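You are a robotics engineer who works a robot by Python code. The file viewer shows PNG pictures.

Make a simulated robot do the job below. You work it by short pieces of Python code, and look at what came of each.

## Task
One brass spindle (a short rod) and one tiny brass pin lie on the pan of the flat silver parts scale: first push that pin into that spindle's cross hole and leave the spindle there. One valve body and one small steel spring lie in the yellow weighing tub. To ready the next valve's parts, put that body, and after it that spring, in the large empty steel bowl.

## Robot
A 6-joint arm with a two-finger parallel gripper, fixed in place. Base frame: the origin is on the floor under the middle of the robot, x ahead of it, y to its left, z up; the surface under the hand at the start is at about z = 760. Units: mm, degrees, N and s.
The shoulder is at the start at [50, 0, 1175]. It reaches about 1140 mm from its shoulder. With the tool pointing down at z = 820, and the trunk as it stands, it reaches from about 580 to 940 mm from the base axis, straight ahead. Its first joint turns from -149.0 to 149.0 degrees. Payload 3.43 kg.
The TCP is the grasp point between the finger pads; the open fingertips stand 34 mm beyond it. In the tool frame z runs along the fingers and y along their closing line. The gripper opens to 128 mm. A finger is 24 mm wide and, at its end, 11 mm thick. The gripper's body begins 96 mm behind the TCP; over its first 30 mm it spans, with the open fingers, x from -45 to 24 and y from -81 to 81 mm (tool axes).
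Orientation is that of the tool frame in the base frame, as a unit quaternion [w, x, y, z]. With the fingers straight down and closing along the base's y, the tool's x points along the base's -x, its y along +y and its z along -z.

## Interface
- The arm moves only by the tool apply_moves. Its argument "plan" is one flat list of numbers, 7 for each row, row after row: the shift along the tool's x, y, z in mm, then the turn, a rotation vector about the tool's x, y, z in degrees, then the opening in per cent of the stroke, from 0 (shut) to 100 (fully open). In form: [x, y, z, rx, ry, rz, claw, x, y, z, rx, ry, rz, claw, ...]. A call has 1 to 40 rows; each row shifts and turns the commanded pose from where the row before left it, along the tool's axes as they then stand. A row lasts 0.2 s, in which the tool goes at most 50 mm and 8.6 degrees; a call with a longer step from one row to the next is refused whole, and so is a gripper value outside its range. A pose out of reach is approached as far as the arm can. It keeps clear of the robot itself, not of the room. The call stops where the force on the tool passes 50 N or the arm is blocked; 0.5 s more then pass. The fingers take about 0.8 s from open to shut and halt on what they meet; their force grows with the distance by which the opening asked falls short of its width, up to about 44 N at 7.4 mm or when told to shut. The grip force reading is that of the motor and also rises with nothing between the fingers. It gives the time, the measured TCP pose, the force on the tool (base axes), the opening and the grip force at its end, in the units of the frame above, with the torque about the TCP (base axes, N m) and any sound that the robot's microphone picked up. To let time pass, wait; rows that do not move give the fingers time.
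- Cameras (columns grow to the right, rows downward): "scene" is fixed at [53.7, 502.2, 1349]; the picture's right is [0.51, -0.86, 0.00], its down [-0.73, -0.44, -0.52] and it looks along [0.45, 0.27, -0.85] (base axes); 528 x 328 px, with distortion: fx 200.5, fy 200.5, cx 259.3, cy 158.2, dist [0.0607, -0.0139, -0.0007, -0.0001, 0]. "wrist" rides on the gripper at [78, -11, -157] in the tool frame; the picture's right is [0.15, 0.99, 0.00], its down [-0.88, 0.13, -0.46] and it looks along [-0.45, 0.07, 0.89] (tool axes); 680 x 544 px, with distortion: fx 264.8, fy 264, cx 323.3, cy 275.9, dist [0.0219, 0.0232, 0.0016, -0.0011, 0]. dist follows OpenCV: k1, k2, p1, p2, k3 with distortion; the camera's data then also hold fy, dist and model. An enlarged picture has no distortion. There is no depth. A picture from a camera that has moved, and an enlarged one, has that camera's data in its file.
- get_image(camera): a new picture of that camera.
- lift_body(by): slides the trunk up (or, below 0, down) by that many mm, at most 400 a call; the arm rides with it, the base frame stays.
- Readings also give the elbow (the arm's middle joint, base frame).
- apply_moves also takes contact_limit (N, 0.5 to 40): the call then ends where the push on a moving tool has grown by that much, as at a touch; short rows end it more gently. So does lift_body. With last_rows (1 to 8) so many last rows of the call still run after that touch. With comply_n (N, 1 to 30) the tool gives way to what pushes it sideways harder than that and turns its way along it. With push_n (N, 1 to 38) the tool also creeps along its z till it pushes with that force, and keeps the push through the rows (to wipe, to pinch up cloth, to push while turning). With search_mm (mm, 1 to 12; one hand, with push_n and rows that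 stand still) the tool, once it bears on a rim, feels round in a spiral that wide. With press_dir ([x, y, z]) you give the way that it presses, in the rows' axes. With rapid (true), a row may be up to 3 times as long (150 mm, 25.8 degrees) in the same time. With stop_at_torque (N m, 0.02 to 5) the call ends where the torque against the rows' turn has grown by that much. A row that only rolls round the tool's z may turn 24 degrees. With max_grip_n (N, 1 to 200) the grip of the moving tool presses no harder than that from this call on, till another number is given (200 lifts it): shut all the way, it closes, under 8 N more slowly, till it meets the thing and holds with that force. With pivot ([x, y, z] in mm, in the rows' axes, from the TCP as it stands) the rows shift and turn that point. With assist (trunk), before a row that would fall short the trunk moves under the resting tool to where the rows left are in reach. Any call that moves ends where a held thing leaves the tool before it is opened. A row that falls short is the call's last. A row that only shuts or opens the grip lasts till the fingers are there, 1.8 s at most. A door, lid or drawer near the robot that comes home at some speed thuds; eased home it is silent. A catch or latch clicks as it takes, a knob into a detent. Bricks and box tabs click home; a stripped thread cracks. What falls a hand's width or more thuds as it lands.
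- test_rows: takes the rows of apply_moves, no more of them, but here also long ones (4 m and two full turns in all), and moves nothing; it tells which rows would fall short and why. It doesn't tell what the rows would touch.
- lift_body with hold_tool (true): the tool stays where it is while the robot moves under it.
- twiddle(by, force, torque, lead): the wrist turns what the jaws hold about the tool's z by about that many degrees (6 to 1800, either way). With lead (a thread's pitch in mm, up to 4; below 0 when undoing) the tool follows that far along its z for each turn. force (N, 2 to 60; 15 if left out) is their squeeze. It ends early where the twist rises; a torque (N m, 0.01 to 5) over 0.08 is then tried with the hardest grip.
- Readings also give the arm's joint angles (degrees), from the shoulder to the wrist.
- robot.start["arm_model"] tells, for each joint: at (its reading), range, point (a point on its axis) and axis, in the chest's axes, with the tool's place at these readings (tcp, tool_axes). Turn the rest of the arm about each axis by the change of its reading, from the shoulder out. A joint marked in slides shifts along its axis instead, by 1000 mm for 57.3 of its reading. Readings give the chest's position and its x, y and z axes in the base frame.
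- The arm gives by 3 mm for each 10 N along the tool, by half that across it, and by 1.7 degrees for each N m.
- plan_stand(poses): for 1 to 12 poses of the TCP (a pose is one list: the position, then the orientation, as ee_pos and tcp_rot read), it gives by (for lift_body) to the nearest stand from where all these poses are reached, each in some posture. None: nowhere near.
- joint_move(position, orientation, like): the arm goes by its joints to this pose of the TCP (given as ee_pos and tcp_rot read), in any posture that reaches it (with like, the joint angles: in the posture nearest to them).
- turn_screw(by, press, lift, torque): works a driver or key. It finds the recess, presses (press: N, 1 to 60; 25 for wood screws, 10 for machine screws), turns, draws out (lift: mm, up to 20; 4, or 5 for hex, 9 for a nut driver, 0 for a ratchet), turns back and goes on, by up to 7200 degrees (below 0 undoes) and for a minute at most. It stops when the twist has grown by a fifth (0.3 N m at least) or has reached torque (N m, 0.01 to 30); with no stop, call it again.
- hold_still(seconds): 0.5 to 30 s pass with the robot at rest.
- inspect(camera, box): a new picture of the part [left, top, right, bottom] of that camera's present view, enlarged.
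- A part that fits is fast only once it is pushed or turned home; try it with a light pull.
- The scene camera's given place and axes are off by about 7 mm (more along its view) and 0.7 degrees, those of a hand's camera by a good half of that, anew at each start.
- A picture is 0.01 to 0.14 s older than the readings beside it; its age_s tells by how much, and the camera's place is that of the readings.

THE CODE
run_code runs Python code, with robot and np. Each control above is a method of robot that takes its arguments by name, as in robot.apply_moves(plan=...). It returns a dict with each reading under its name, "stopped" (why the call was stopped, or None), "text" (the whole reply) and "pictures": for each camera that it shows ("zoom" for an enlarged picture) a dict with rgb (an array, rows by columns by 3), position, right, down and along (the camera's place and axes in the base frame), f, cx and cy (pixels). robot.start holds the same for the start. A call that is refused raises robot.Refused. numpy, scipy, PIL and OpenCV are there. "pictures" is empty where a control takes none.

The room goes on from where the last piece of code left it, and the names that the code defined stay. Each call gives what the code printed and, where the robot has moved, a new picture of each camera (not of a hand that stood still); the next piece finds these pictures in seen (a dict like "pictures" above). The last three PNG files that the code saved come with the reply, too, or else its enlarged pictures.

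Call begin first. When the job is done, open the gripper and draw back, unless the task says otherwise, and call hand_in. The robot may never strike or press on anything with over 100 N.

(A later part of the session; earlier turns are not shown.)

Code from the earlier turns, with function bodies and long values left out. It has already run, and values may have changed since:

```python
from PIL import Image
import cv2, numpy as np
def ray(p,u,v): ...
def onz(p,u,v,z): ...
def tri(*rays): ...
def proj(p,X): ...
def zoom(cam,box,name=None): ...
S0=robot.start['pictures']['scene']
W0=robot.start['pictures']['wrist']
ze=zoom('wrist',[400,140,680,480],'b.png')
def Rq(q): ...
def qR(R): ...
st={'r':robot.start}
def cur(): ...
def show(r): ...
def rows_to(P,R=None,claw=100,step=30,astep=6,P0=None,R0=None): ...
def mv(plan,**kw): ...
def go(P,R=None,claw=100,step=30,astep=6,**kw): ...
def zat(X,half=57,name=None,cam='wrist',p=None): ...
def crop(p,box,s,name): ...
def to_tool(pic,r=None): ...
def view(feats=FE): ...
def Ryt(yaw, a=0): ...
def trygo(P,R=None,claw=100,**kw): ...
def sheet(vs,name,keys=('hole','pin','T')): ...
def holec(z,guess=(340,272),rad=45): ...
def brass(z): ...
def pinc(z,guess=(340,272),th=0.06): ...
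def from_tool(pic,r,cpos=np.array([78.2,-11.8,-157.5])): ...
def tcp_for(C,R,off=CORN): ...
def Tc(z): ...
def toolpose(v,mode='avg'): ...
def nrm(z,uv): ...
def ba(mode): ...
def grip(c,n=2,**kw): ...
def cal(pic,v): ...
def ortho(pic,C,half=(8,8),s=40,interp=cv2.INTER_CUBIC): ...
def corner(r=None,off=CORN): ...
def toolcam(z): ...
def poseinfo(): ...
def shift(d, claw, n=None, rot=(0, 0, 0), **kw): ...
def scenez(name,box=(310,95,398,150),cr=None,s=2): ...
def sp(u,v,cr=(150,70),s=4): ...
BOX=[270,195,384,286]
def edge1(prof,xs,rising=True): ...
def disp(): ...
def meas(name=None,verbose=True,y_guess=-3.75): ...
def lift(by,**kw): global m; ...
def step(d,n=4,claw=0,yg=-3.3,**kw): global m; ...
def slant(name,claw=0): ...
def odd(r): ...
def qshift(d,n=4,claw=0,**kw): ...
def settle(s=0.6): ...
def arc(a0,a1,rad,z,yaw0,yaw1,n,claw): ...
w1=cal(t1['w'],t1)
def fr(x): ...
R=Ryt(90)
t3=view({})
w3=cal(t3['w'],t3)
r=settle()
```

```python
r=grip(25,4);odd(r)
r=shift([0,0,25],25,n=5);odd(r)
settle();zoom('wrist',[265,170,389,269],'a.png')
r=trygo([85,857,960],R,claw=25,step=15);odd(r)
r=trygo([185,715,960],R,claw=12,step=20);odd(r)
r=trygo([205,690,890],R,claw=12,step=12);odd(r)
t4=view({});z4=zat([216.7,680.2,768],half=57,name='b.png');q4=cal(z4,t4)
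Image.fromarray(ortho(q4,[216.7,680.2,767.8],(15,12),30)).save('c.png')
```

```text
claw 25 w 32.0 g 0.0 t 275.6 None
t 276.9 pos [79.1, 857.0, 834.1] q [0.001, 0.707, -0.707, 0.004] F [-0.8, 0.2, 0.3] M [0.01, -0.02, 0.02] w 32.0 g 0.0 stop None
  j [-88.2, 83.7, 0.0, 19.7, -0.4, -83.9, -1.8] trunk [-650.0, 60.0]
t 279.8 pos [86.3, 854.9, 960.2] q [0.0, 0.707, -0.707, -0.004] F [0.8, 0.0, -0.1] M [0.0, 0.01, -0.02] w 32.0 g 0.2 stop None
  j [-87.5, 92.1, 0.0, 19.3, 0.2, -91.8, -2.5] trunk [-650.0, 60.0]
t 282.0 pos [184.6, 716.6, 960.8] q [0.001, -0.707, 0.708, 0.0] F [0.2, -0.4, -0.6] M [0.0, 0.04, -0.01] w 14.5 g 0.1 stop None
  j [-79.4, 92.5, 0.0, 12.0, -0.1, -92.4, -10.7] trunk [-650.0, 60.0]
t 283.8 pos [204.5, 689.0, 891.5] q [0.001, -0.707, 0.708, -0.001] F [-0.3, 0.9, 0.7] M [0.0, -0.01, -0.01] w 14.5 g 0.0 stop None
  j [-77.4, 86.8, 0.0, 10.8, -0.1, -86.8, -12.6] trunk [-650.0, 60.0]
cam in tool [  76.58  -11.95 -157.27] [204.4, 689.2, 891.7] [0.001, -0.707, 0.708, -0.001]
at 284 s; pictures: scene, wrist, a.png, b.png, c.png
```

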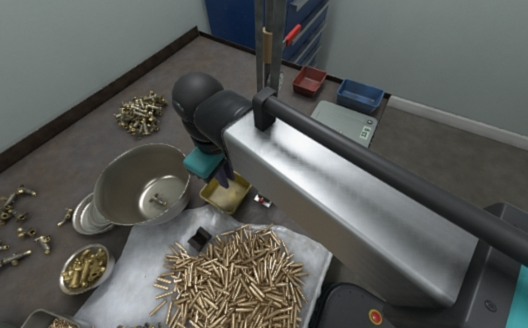

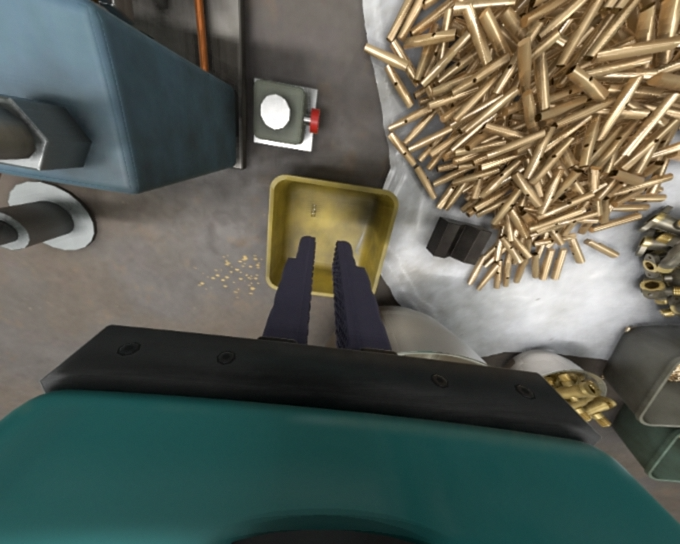

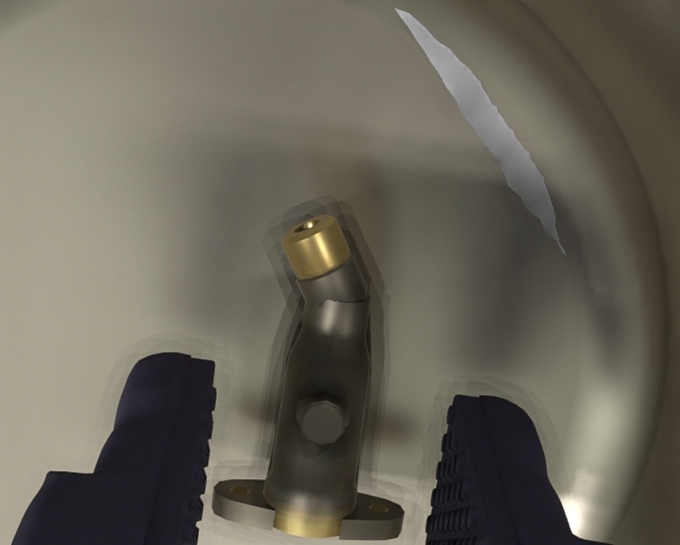

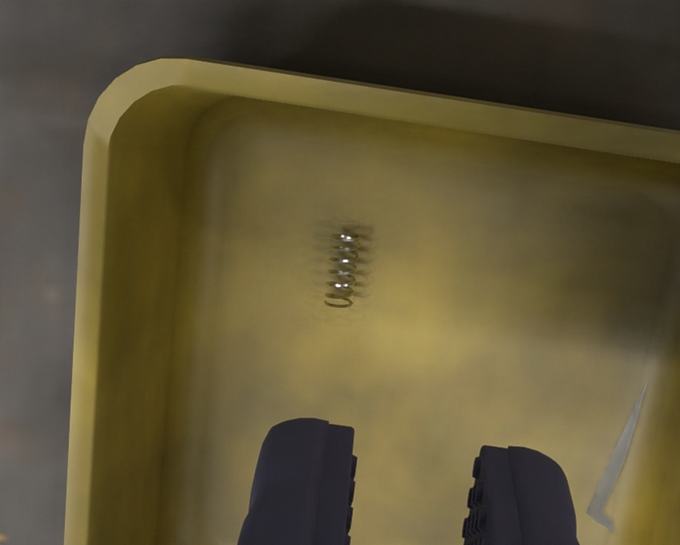

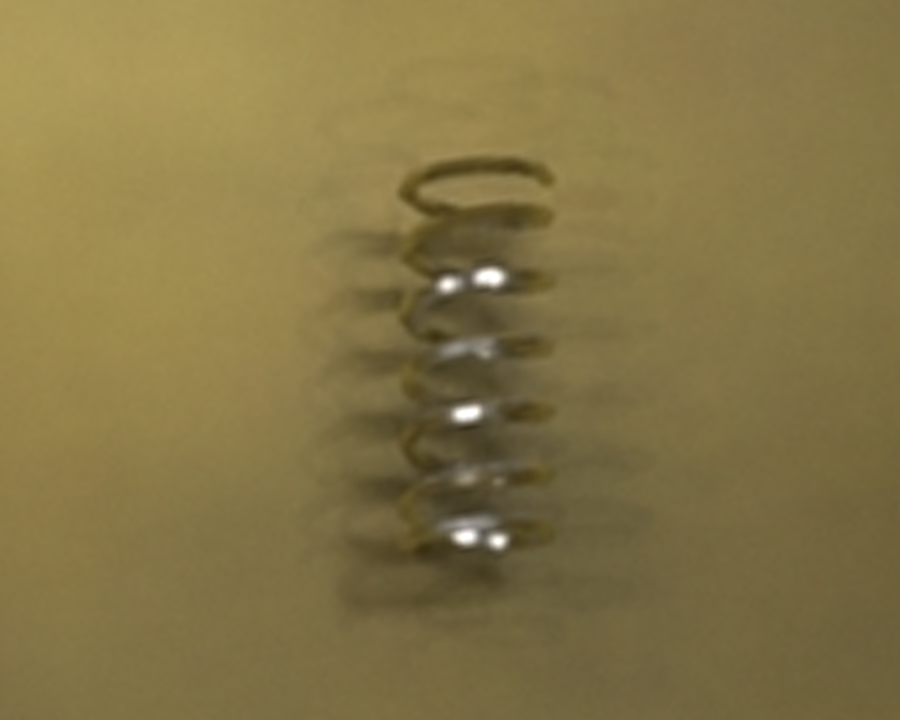

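```python
CL=8.6
r=trygo([217.3,685.5,850],R,claw=CL,step=8,contact_limit=4);odd(r)
if not r['stopped']:
    r=trygo([217.3,685.5,812],R,claw=CL,step=4,contact_limit=3);odd(r)
t5=view({});z5=zoom('wrist',BOX,'a.png');q5=cal(z5,t5)
p5,R5=toolpose(t5);print(p5)
im=ortho(q5,[p5[0],p5[1],767.8],(20,20),24).copy();cv2.line(im,(480,0),(480,960),(255,0,0),1);Image.fromarray(im).save('b.png')
```

```text
t 286.6 pos [218.5, 686.4, 848.1] q [-0.001, 0.707, -0.707, 0.002] F [-0.4, -0.1, -0.1] M [0.0, 0.03, 0.0] w 11.0 g 0.0 stop None
  j [-76.3, 83.5, 0.0, 10.9, -0.2, -83.5, -13.7] trunk [-650.0, 60.0]
t 288.9 pos [216.5, 685.3, 812.1] q [0.004, 0.707, -0.707, 0.0] F [0.0, 0.1, 0.6] M [-0.03, -0.01, -0.02] w 11.0 g 0.1 stop None
  j [-76.3, 80.6, 0.0, 11.3, 0.2, -81.0, -13.8] trunk [-650.0, 60.0]
cam in tool [  77.2   -11.5  -158.63] [216.3, 685.3, 811.9] [0.004, 0.707, -0.707, 0.0]
[216.52 685.72 812.16]
at 290 s; pictures: scene, wrist, a.png, b.png
```

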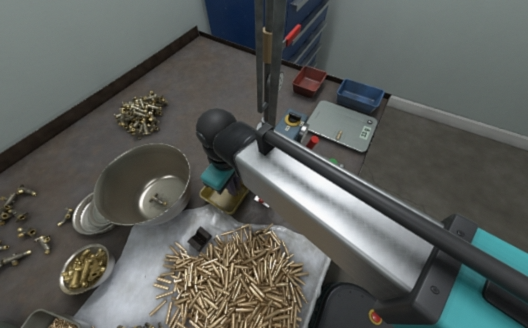

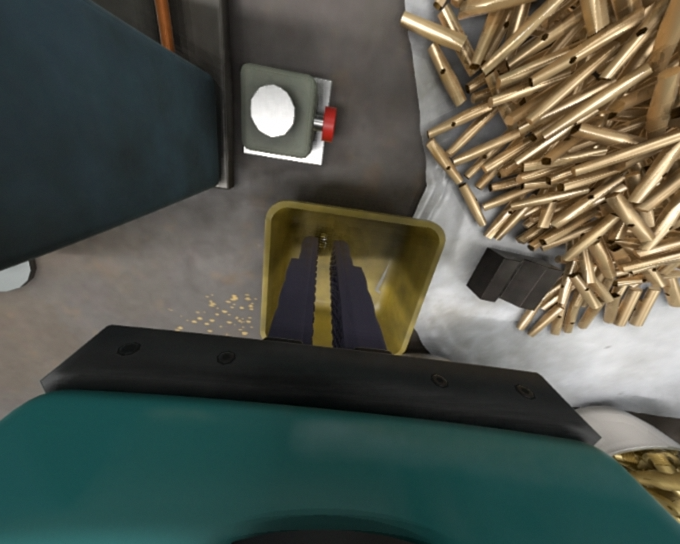

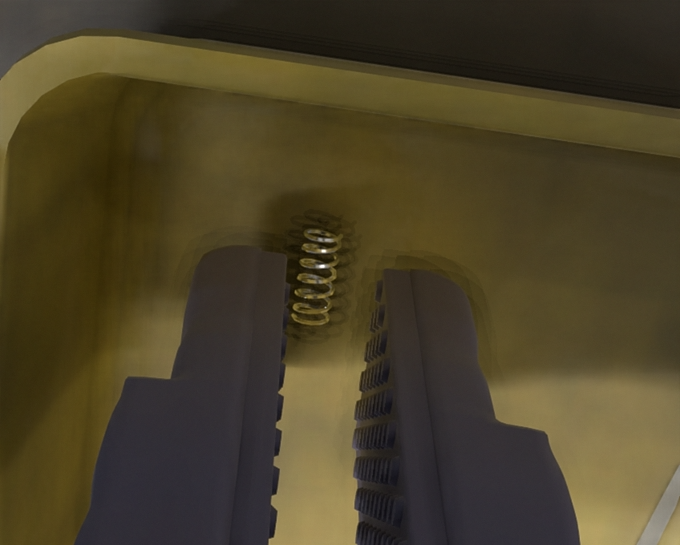

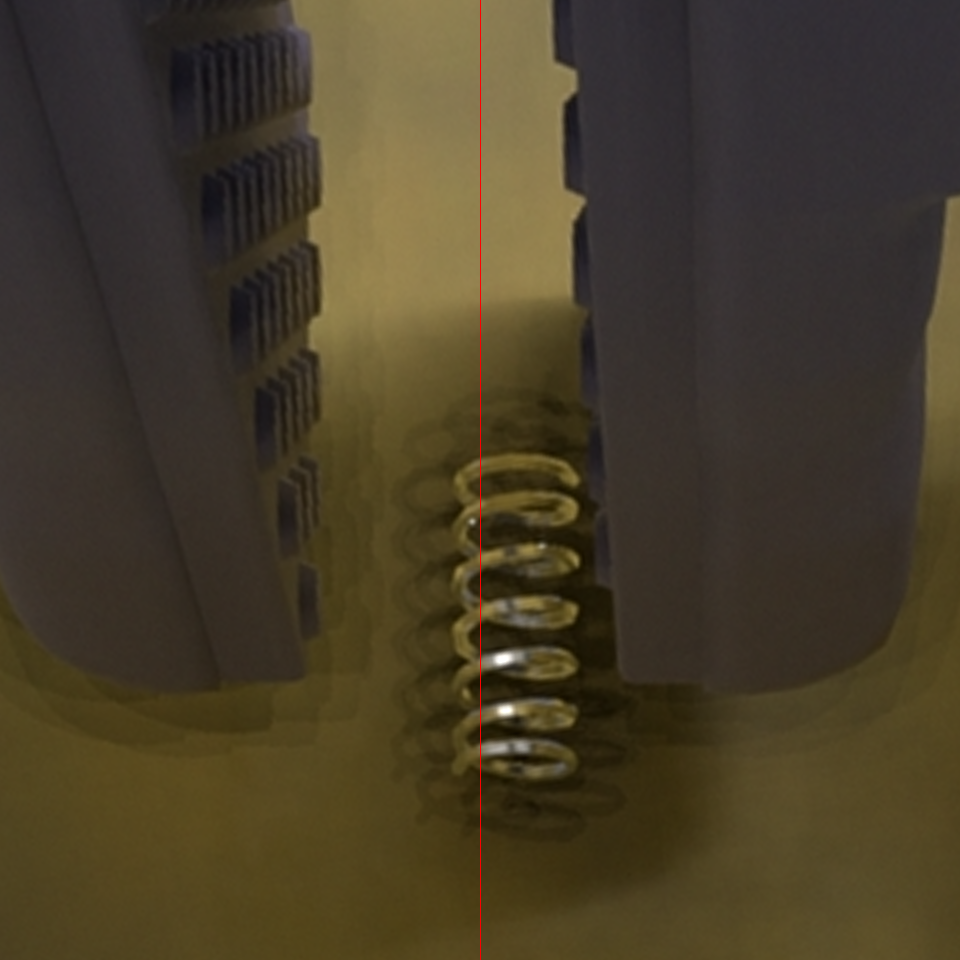

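```python
qshift([1.2,-0.5,-6],n=6,claw=CL,contact_limit=2.5)
r=qshift([0,0,-10],n=25,claw=CL,contact_limit=2.0);show(r)
r=settle();print(r['mean force']);show(r)
zoom('wrist',BOX,'a.png')
```

```text
>> stopped in row 22: the force on the tool changed by as much as was asked; the commanded pose now lies on the row's line, as far along as the tool got
t 296.0 pos [217.6, 684.9, 797.1] q [0.004, 0.707, -0.707, 0.0] F [-0.1, -0.7, 0.1] M [0.0, 0.02, -0.04] w 11.0 g 0.8 stop stopped in row 22: the force on the tool changed by as much as was asked; the commanded pose now lies on the row's line, as far along as the tool got
  j [-76.1, 79.5, 0.0, 11.4, 0.2, -79.9, -13.9] trunk [-650.0, 60.0]
[-0.4, 0.1, 0.38]
t 296.6 pos [217.6, 685.0, 797.1] q [0.004, 0.707, -0.707, 0.0] F [-0.2, 0.0, 0.4] M [-0.05, 0.0, 0.0] w 11.0 g 0.0 stop None
  j [-76.1, 79.5, 0.0, 11.4, 0.1, -79.9, -13.9] trunk [-650.0, 60.0]
at 297 s; pictures: scene, wrist, a.png
```

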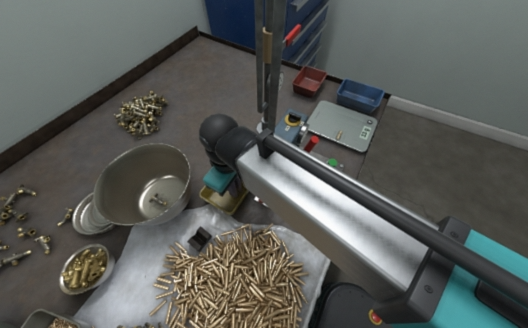

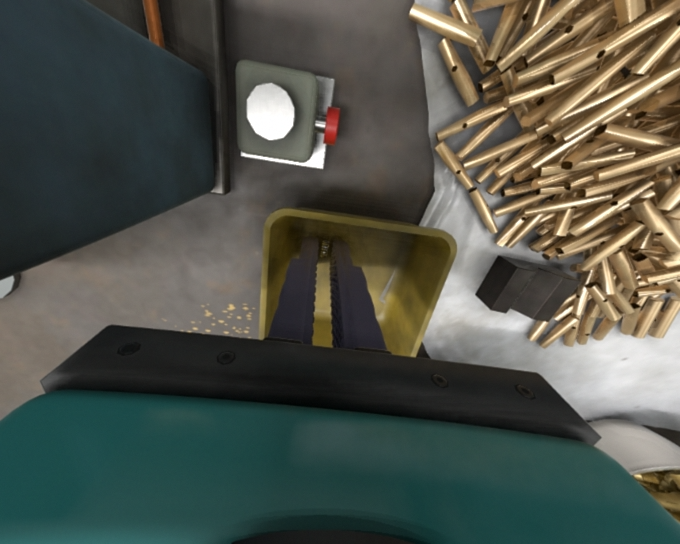

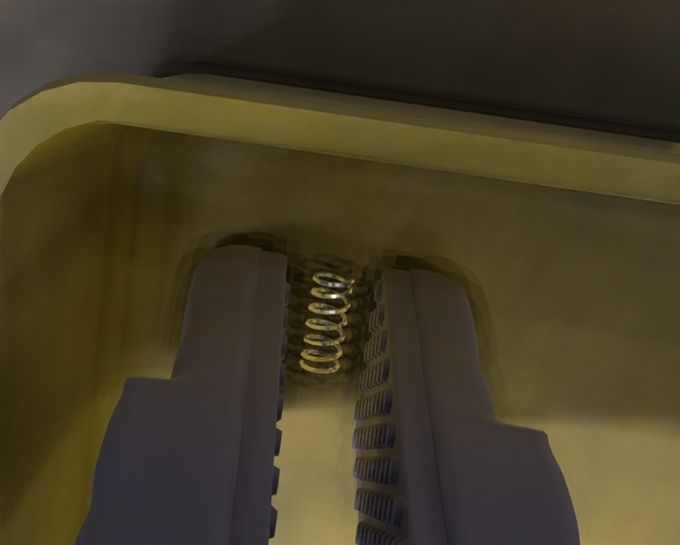

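```python
CS=3.1
r=grip(CS,5);odd(r);show(r)
zoom('wrist',BOX,'a.png')
r=qshift([0,0,14],n=7,claw=CS);settle();show(st['r'])
zoom('wrist',BOX,'b.png')
```

```text
claw 3.1 w 5.7 g 0.3 t 297.9 None
t 297.9 pos [217.4, 685.0, 797.1] q [0.004, 0.707, -0.707, 0.0] F [0.1, 0.5, -0.5] M [0.0, 0.06, -0.04] w 5.7 g 0.3 stop None
  j [-76.2, 79.5, 0.0, 11.4, 0.2, -79.9, -13.9] trunk [-650.0, 60.0]
t 301.6 pos [217.3, 685.6, 811.6] q [0.001, 0.707, -0.707, -0.003] F [0.6, 0.2, 0.0] M [0.06, 0.01, 0.02] w 0.0 g 19.6 stop None
  j [-76.1, 80.6, 0.0, 11.1, 0.4, -80.6, -14.0] trunk [-650.0, 60.0]
at 302 s; pictures: scene, wrist, a.png, b.png
```

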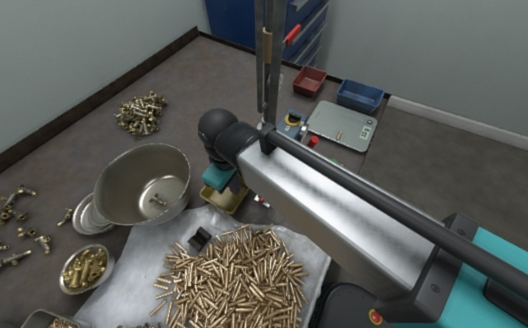

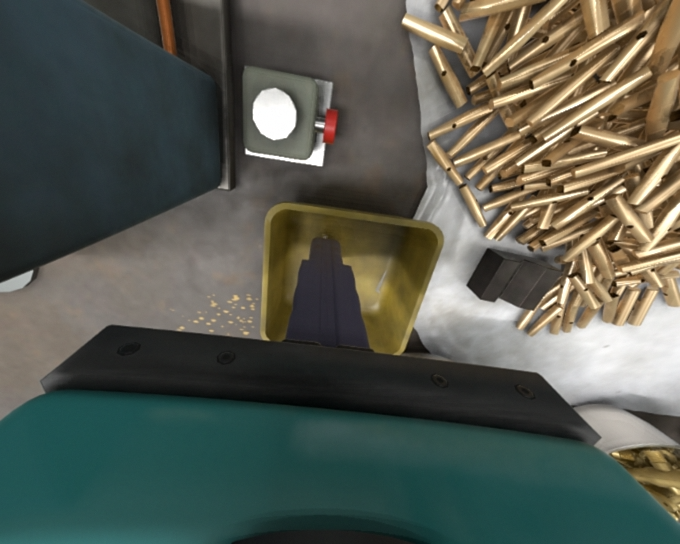

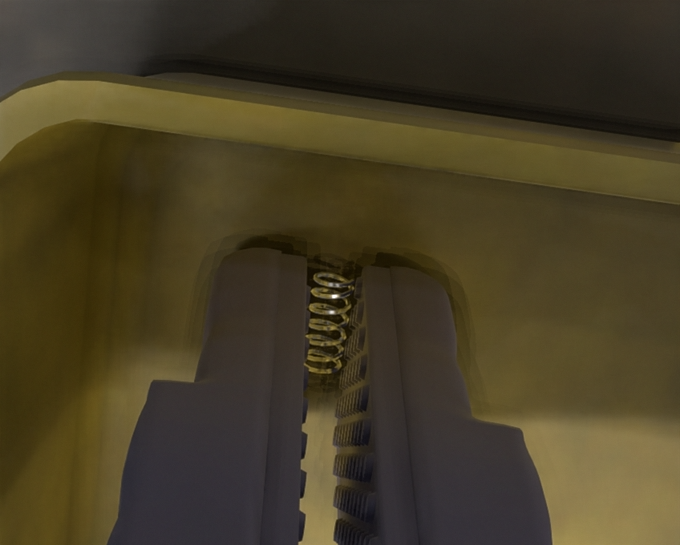

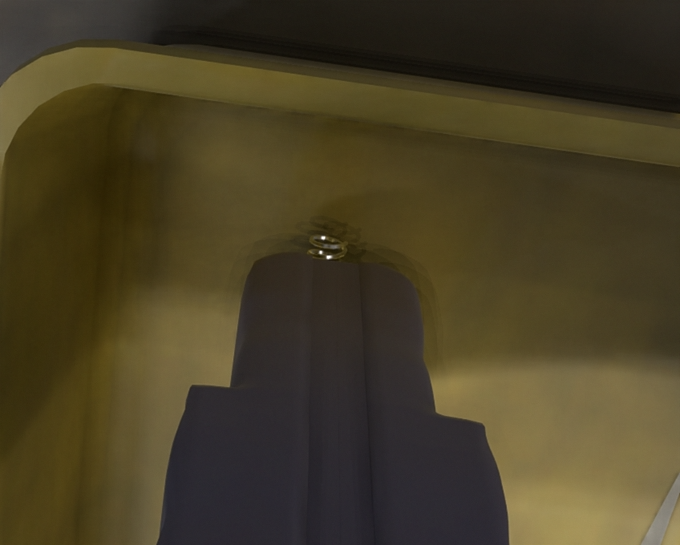

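```python
r=grip(CL,5,max_grip_n=200);odd(r)
t5=view({});z5=zoom('wrist',BOX);q5=cal(z5,t5);p5,R5=toolpose(t5);print(p5)
im=ortho(q5,[p5[0],p5[1],766.3],(20,20),18).copy();cv2.line(im,(360,0),(360,720),(255,0,0),1);Image.fromarray(im).save('a.png')
```

```text
claw 8.6 w 10.9 g 0.0 t 303.0 None
cam in tool [  77.55  -11.71 -157.59] [216.8, 684.5, 812.5] [0.001, 0.707, -0.707, -0.003]
[217.01 684.36 812.06]
at 304 s; pictures: scene, wrist, a.png
```

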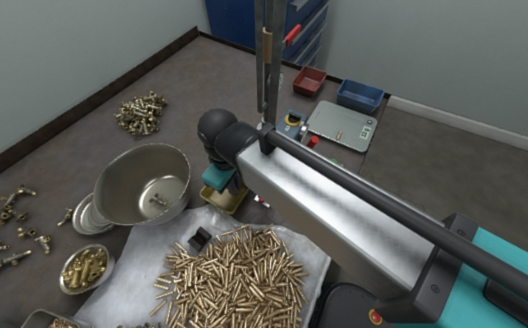

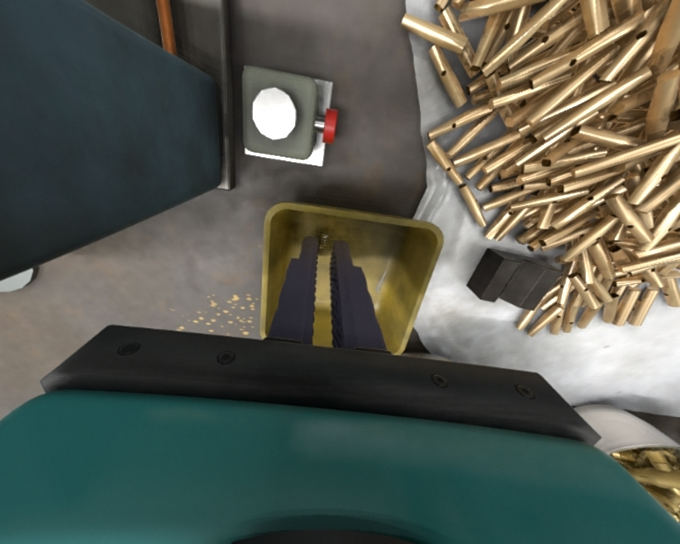

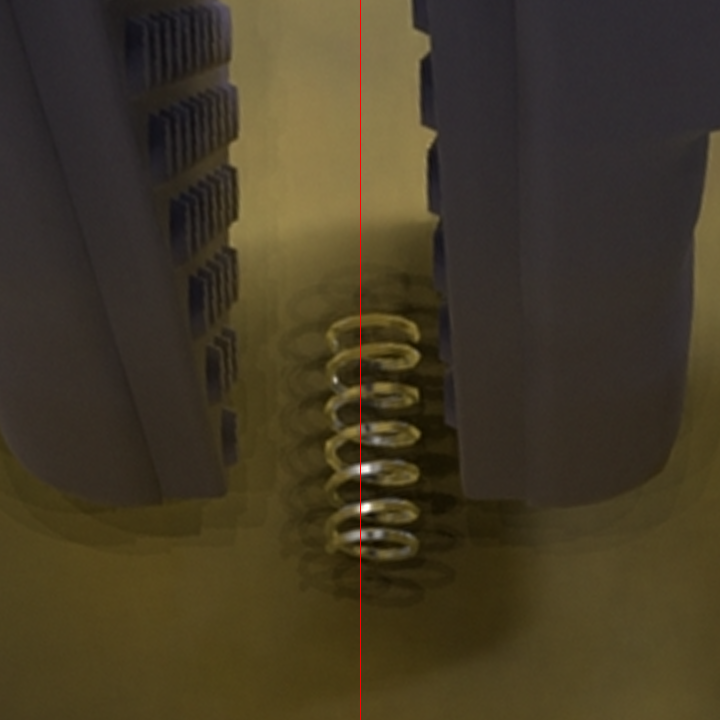

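```python
qshift([0.4,0,-10],n=8,claw=CL,contact_limit=2.5)
r=qshift([0,0,-6],n=15,claw=CL,contact_limit=2.0);show(r)
r=settle();print(r['mean force'])
r=grip(3.1,6);odd(r);show(r)
r=settle(1);show(r)
zoom('wrist',BOX,'a.png')
```

```text
>> stopped in row 14: the force on the tool changed by as much as was asked; the commanded pose now lies on the row's line, as far along as the tool got
t 309.0 pos [219.1, 684.8, 797.9] q [0.001, 0.707, -0.707, -0.003] F [0.9, 0.4, 0.5] M [0.0, -0.01, 0.01] w 10.9 g 0.1 stop stopped in row 14: the force on the tool changed by as much as was asked; the commanded pose now lies on the row's line, as far along as the tool got
  j [-76.0, 79.5, 0.0, 11.3, 0.3, -79.5, -14.0] trunk [-650.0, 60.0]
[0.13, -0.31, 0.37]
claw 3.1 w 4.8 g 6.5 t 311.3 None
t 311.3 pos [219.0, 684.9, 798.0] q [0.001, 0.707, -0.707, -0.002] F [0.1, 0.6, 0.7] M [-0.02, -0.01, 0.0] w 4.8 g 6.5 stop None
  j [-76.0, 79.5, 0.0, 11.3, 0.3, -79.5, -14.0] trunk [-650.0, 60.0]
t 312.3 pos [219.0, 684.9, 798.0] q [0.001, 0.707, -0.707, -0.002] F [-0.1, 0.1, 0.5] M [-0.03, -0.01, 0.0] w 4.8 g 6.1 stop None
  j [-76.0, 79.5, 0.0, 11.3, 0.3, -79.5, -14.0] trunk [-650.0, 60.0]
at 312 s; pictures: scene, wrist, a.png
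```

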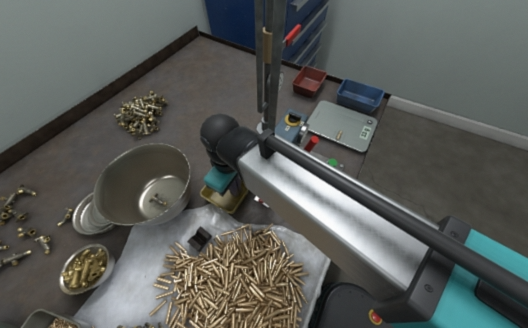

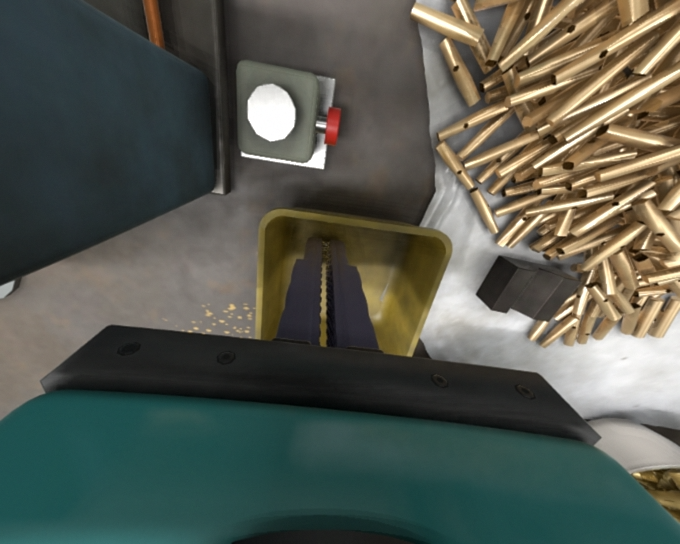

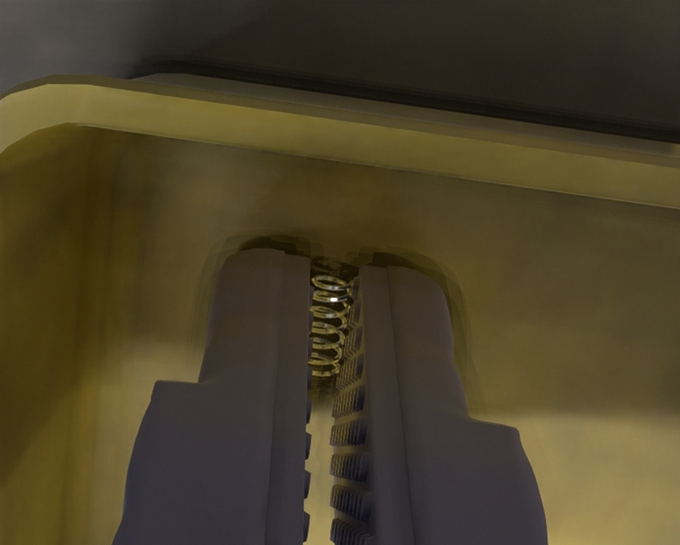

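```python
r=qshift([0,0,14],n=7,claw=CS);settle();show(st['r'])
zoom('wrist',BOX,'a.png')
```

```text
t 314.6 pos [217.6, 685.8, 812.7] q [0.001, 0.707, -0.707, -0.003] F [0.9, 0.0, 0.7] M [0.0, 0.01, 0.01] w 4.8 g 5.5 stop None
  j [-76.1, 80.6, 0.0, 11.2, 0.3, -80.6, -14.0] trunk [-650.0, 60.0]
at 315 s; pictures: scene, wrist, a.png
```

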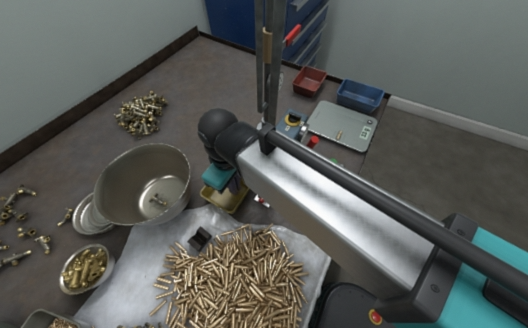

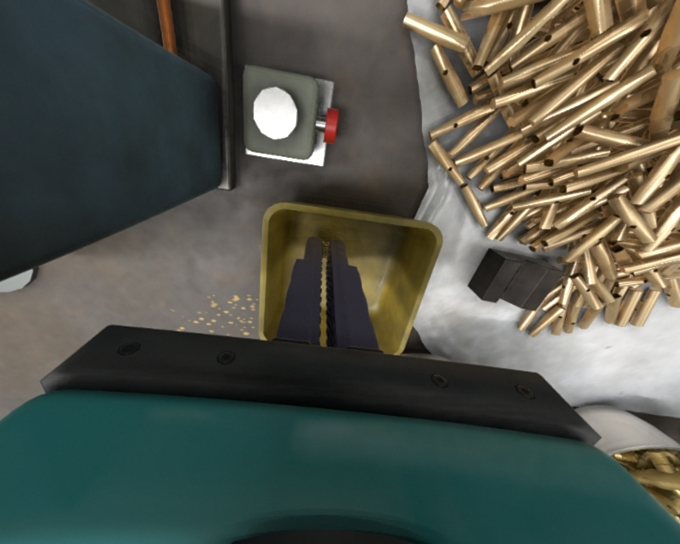

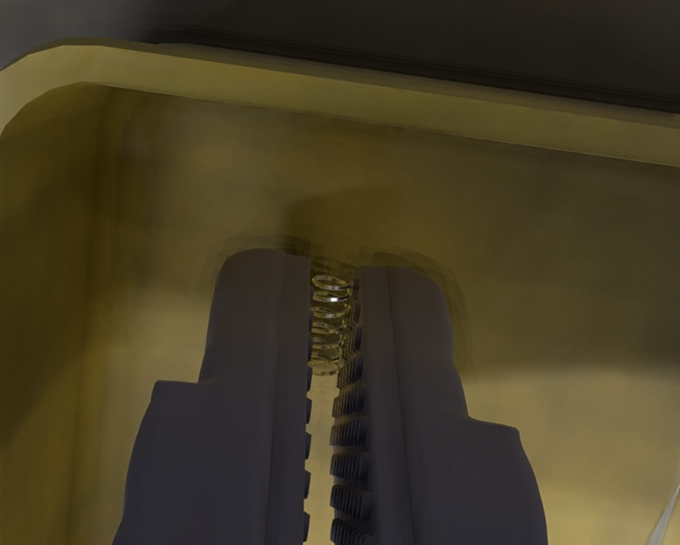

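```python
r=trygo([215,688,865],R,claw=CS,step=10);odd(r)
r=trygo([195,700,955],R,claw=CS,step=15);odd(r)
print(r['width'],r['grasp_force'])
r=trygo([116,848,955],R,claw=CS,step=18);odd(r)
r=trygo([116,848,850],R,claw=CS,step=12);odd(r)
settle();zoom('wrist',[255,175,415,303],'a.png')
```

```text
t 316.2 pos [216.4, 687.4, 865.1] q [0.002, 0.707, -0.707, 0.002] F [0.3, -1.1, 0.7] M [0.05, 0.02, -0.02] w 4.8 g 6.0 stop None
  j [-76.4, 84.9, 0.0, 11.0, -0.1, -85.2, -13.6] trunk [-650.0, 60.0]
t 318.0 pos [194.1, 700.5, 955.8] q [-0.001, -0.707, 0.707, 0.002] F [-0.4, -0.1, 0.0] M [-0.02, 0.01, -0.02] w 4.8 g 5.9 stop None
  j [-78.3, 92.1, 0.0, 11.2, 0.2, -92.0, -11.8] trunk [-650.0, 60.0]
4.8 5.9
t 320.4 pos [115.4, 847.4, 953.2] q [-0.003, 0.708, -0.707, 0.001] F [-0.2, 0.1, 0.5] M [0.02, -0.01, 0.0] w 4.8 g 6.3 stop None
  j [-85.6, 91.7, 0.0, 18.8, -0.3, -91.4, -4.4] trunk [-650.0, 60.0]
t 322.7 pos [114.9, 848.3, 849.5] q [0.0, 0.707, -0.707, -0.001] F [0.4, -0.2, 0.4] M [-0.03, 0.0, 0.03] w 4.8 g 5.5 stop None
  j [-85.6, 84.7, 0.0, 19.1, 0.1, -84.7, -4.5] trunk [-650.0, 60.0]
at 323 s; pictures: scene, wrist, a.png
```

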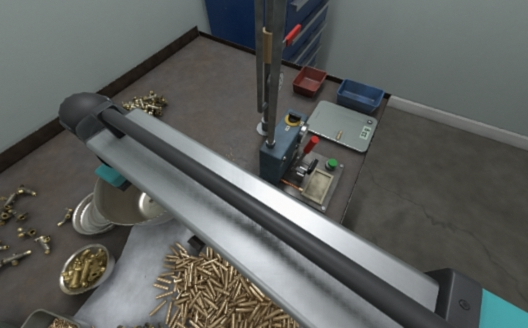

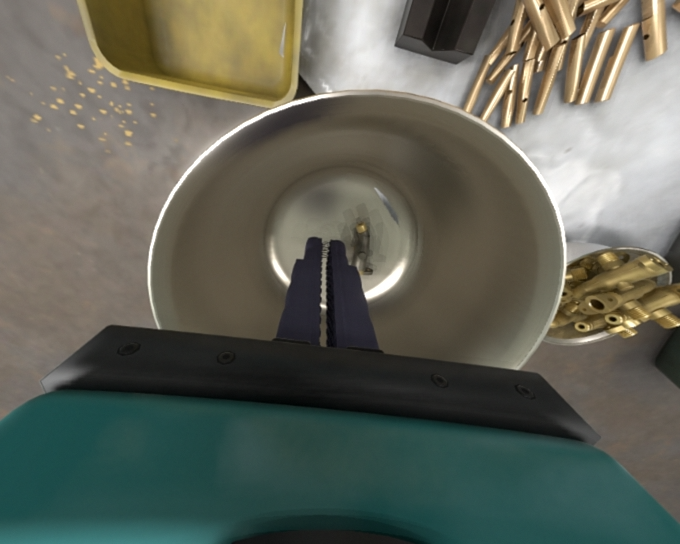

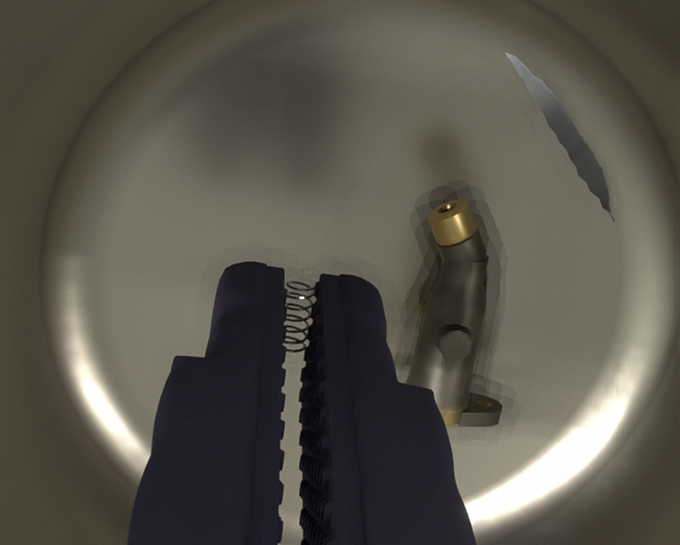

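```python
r=trygo([117,848,808],R,claw=CS,step=5,contact_limit=3);odd(r)
if not r['stopped']:
    r=qshift([0,0,-12],n=24,claw=CS,contact_limit=2.0);show(r)
r=settle();print(r['mean force'])
zoom('wrist',BOX,'a.png')
if r['ee_pos'][2]<801:
    qshift([0,0,0.6],n=2,claw=CS)
    r=grip(9,5);odd(r)
    qshift([0,0,20],n=8,claw=9);settle()
    zoom('wrist',[255,175,415,303],'b.png')
```

```text
t 325.6 pos [118.8, 846.2, 809.0] q [0.0, 0.707, -0.707, -0.001] F [0.3, -0.5, 0.0] M [-0.02, 0.0, -0.02] w 4.8 g 6.0 stop None
  j [-85.4, 81.9, 0.0, 19.3, 0.1, -81.9, -4.7] trunk [-650.0, 60.0]
   >> stopped in row 24: the force on the tool changed by as much as was asked; the commanded pose now lies on the row's line, as far along as the tool got
t 330.8 pos [117.5, 845.4, 798.0] q [0.0, 0.707, -0.707, -0.001] F [0.3, -0.6, 1.2] M [-0.04, 0.03, -0.04] w 4.8 g 5.8 stop stopped in row 24: the force on the tool changed by as much as was asked; the commanded pose now lies on the row's line, as far along as the tool got
  j [-85.4, 81.3, 0.0, 19.4, 0.1, -81.3, -4.7] trunk [-650.0, 60.0]
[0.26, -0.22, 0.41]
claw 9 w 11.8 g 0.0 t 333.5 None
at 336 s; pictures: scene, wrist, a.png, b.png
```

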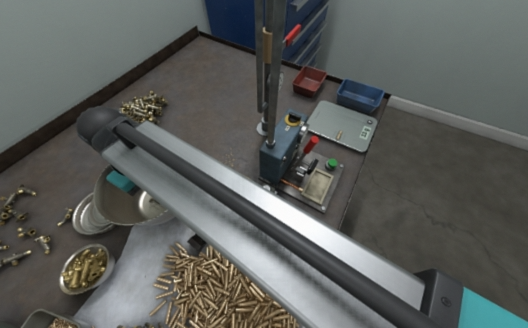

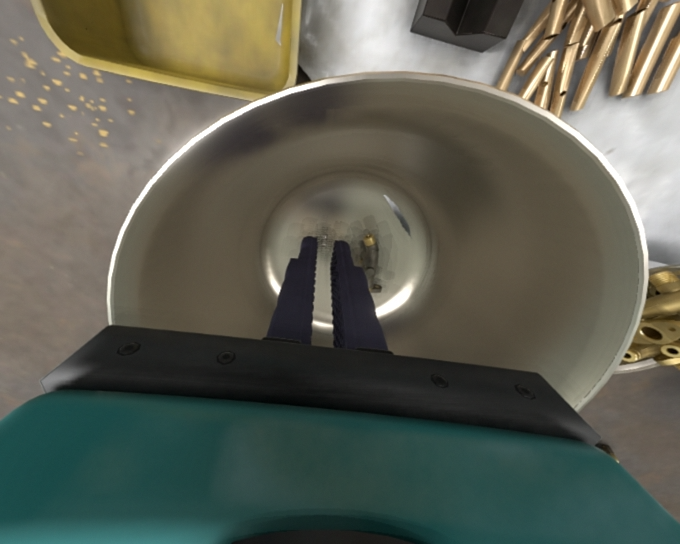

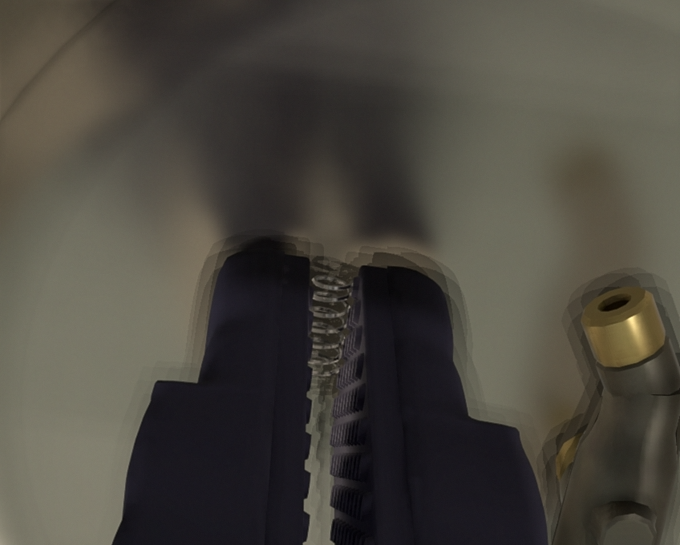

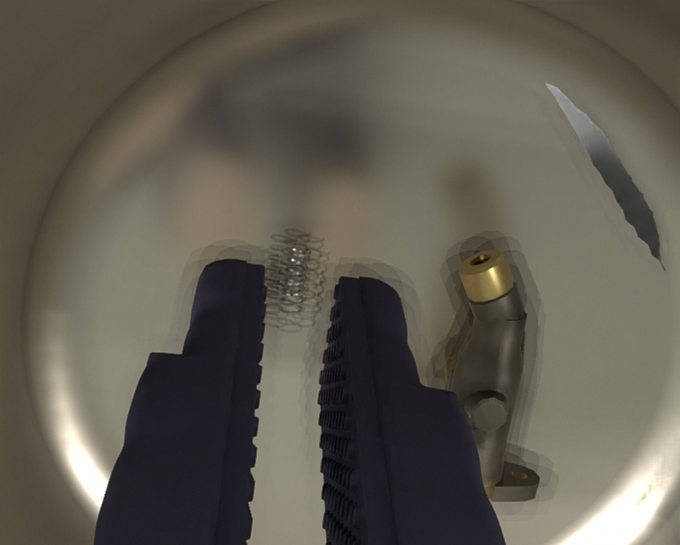

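```python
r=trygo([112,848,900],R,claw=9,step=12);odd(r)
r=trygo([110,845,990],R,claw=9,step=18);odd(r)
grip(100,4);settle()
zat([100,850,770],half=57,name='a.png')
r=trygo([150,700,1000],R,claw=100,step=25);odd(r);settle()
zat([197,700,780],half=62,name='b.png')
r=trygo([140,543,1020],R,claw=100,step=25);odd(r);settle()
zoom('scene',[310,95,398,150],'c.png')
```

```text
t 337.8 pos [113.1, 847.7, 899.8] q [0.0, 0.708, -0.706, 0.001] F [-0.1, 0.9, -0.6] M [-0.01, -0.01, -0.03] w 11.8 g 0.0 stop None
  j [-85.7, 88.0, 0.0, 19.0, 0.0, -88.3, -4.3] trunk [-650.0, 60.0]
t 339.5 pos [109.8, 845.0, 988.4] q [-0.001, -0.707, 0.707, -0.002] F [0.3, 0.3, -1.3] M [-0.02, 0.0, 0.02] w 11.8 g 0.1 stop None
  j [-85.9, 94.0, 0.0, 18.9, 0.0, -94.3, -4.1] trunk [-650.0, 60.0]
claw 100 w 128.2 g 0.1 t 341.5 None
t 343.9 pos [150.5, 700.4, 1001.0] q [0.0, 0.707, -0.707, -0.002] F [0.3, 0.7, -0.5] M [0.02, 0.01, -0.01] w 128.2 g 0.1 stop None
  j [-81.7, 95.9, 0.0, 10.9, 0.2, -95.7, -8.3] trunk [-650.0, 60.0]
t 346.4 pos [140.7, 543.4, 1020.5] q [0.0, 0.707, -0.707, -0.001] F [-0.1, 0.0, -0.5] M [-0.02, -0.01, 0.03] w 128.2 g 0.0 stop None
  j [-80.4, 99.5, 0.0, 2.1, 0.2, -99.3, -9.6] trunk [-650.0, 60.0]
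at 347 s; pictures: scene, wrist, a.png, b.png, c.png
```

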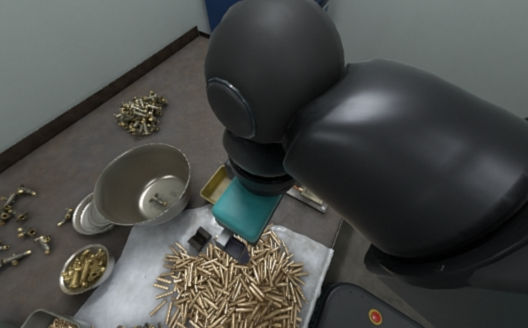

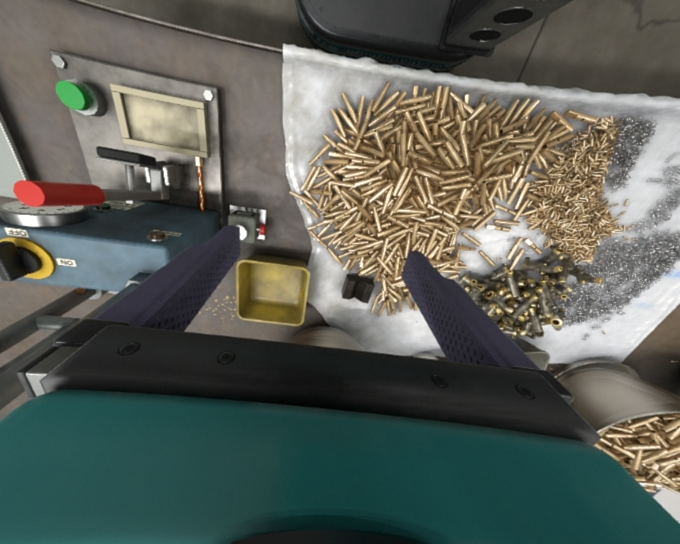

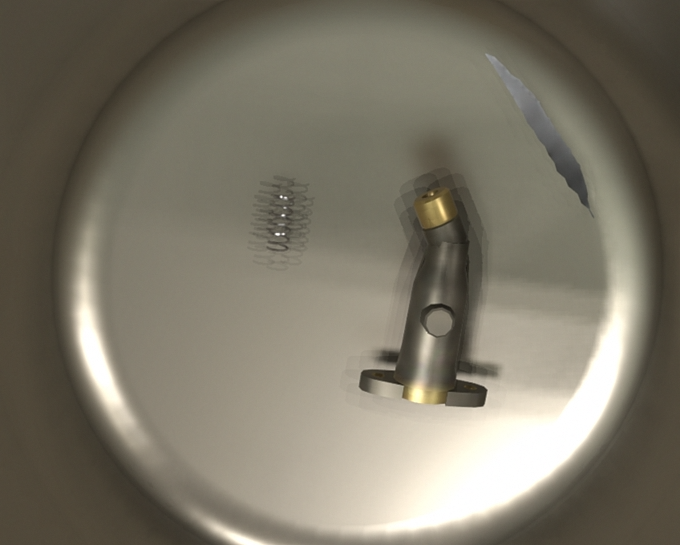

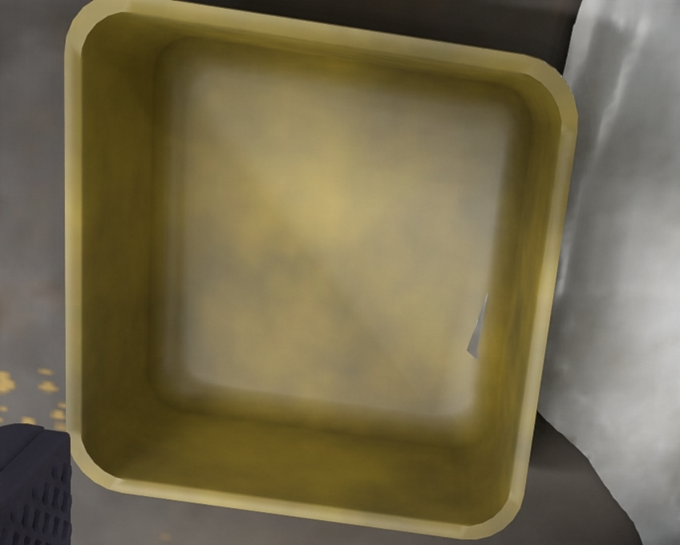

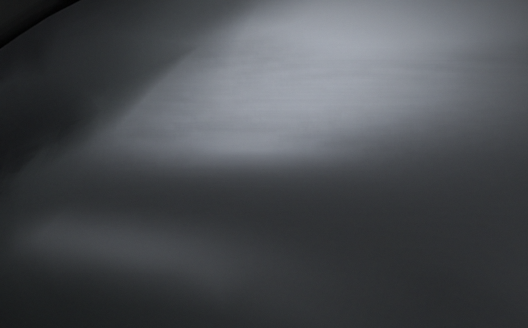

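```python
grip(30,3)
pl=arc(80,42,550,1020,90,0,20,30);t=robot.test_rows(plan=pl)['text'];print(t)
if t.startswith('every'): r=mv(pl);odd(r)
grip(100,4);settle()
zat([574.5,487.7,786],half=57,name='a.png')
zoom('scene',[310,95,398,150],'b.png')
S9=robot.get_image(camera='scene')['pictures']['scene']
Image.fromarray(np.vstack([cv2.resize(S0['rgb'],None,fx=2,fy=2),cv2.resize(S9['rgb'],None,fx=2,fy=2)])).save('c.png')
```

```text
claw 30 w 38.5 g 0.0 t 348.6 None
every row is in reach
t 353.0 pos [458.6, 366.2, 1022.3] q [0.001, 0.001, 1.0, 0.0] F [0.3, -1.0, -0.7] M [-0.01, 0.01, 0.03] w 38.5 g 0.0 stop None
  j [-41.9, 99.7, 0.0, 2.1, 0.0, -99.6, 42.0] trunk [-650.0, 60.0]
claw 100 w 128.1 g 0.1 t 354.8 None
at 355 s; pictures: scene, wrist, a.png, b.png, c.png
```

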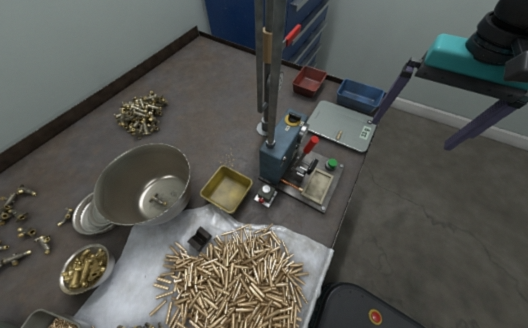

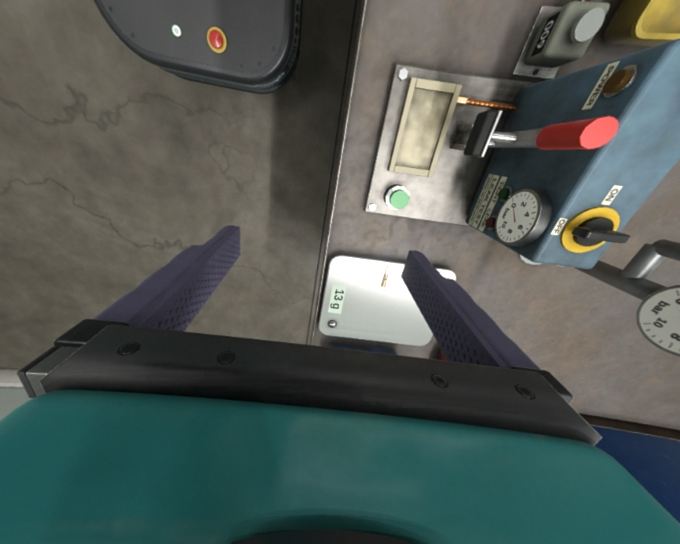

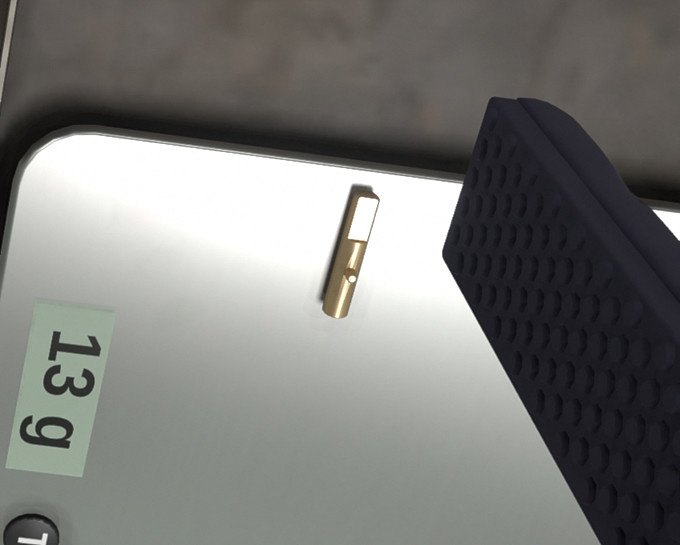

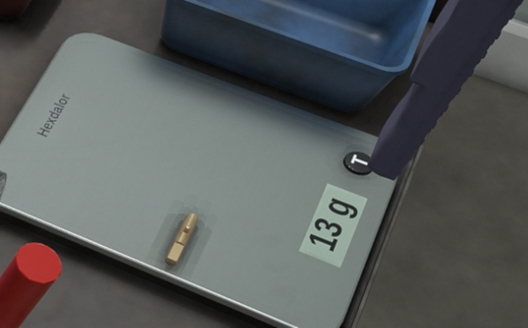

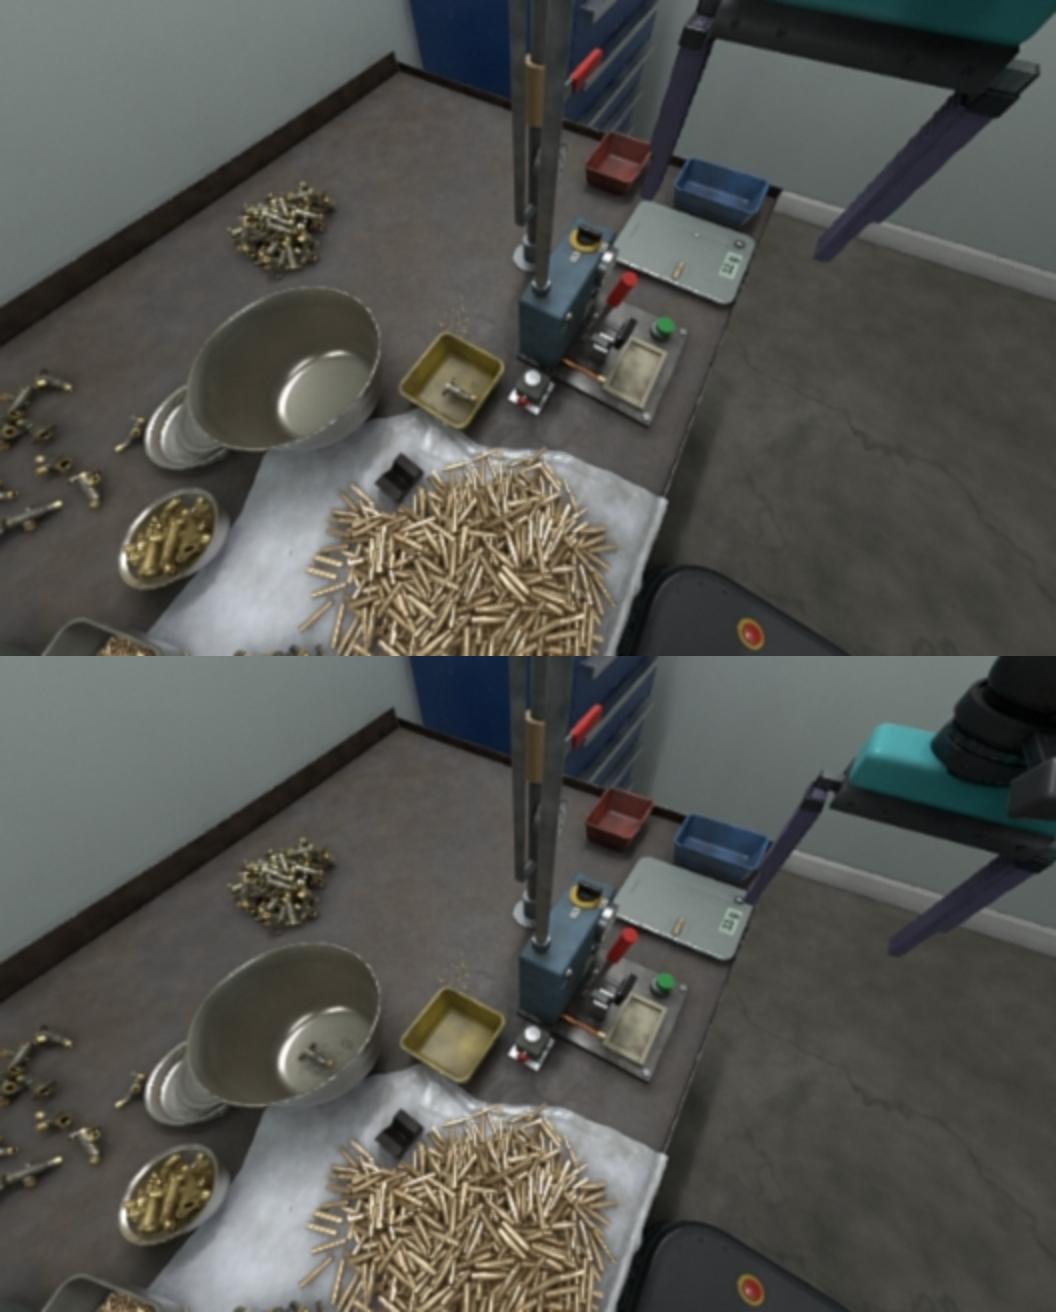

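Request:
hand_in()

```text
Handed in.
```

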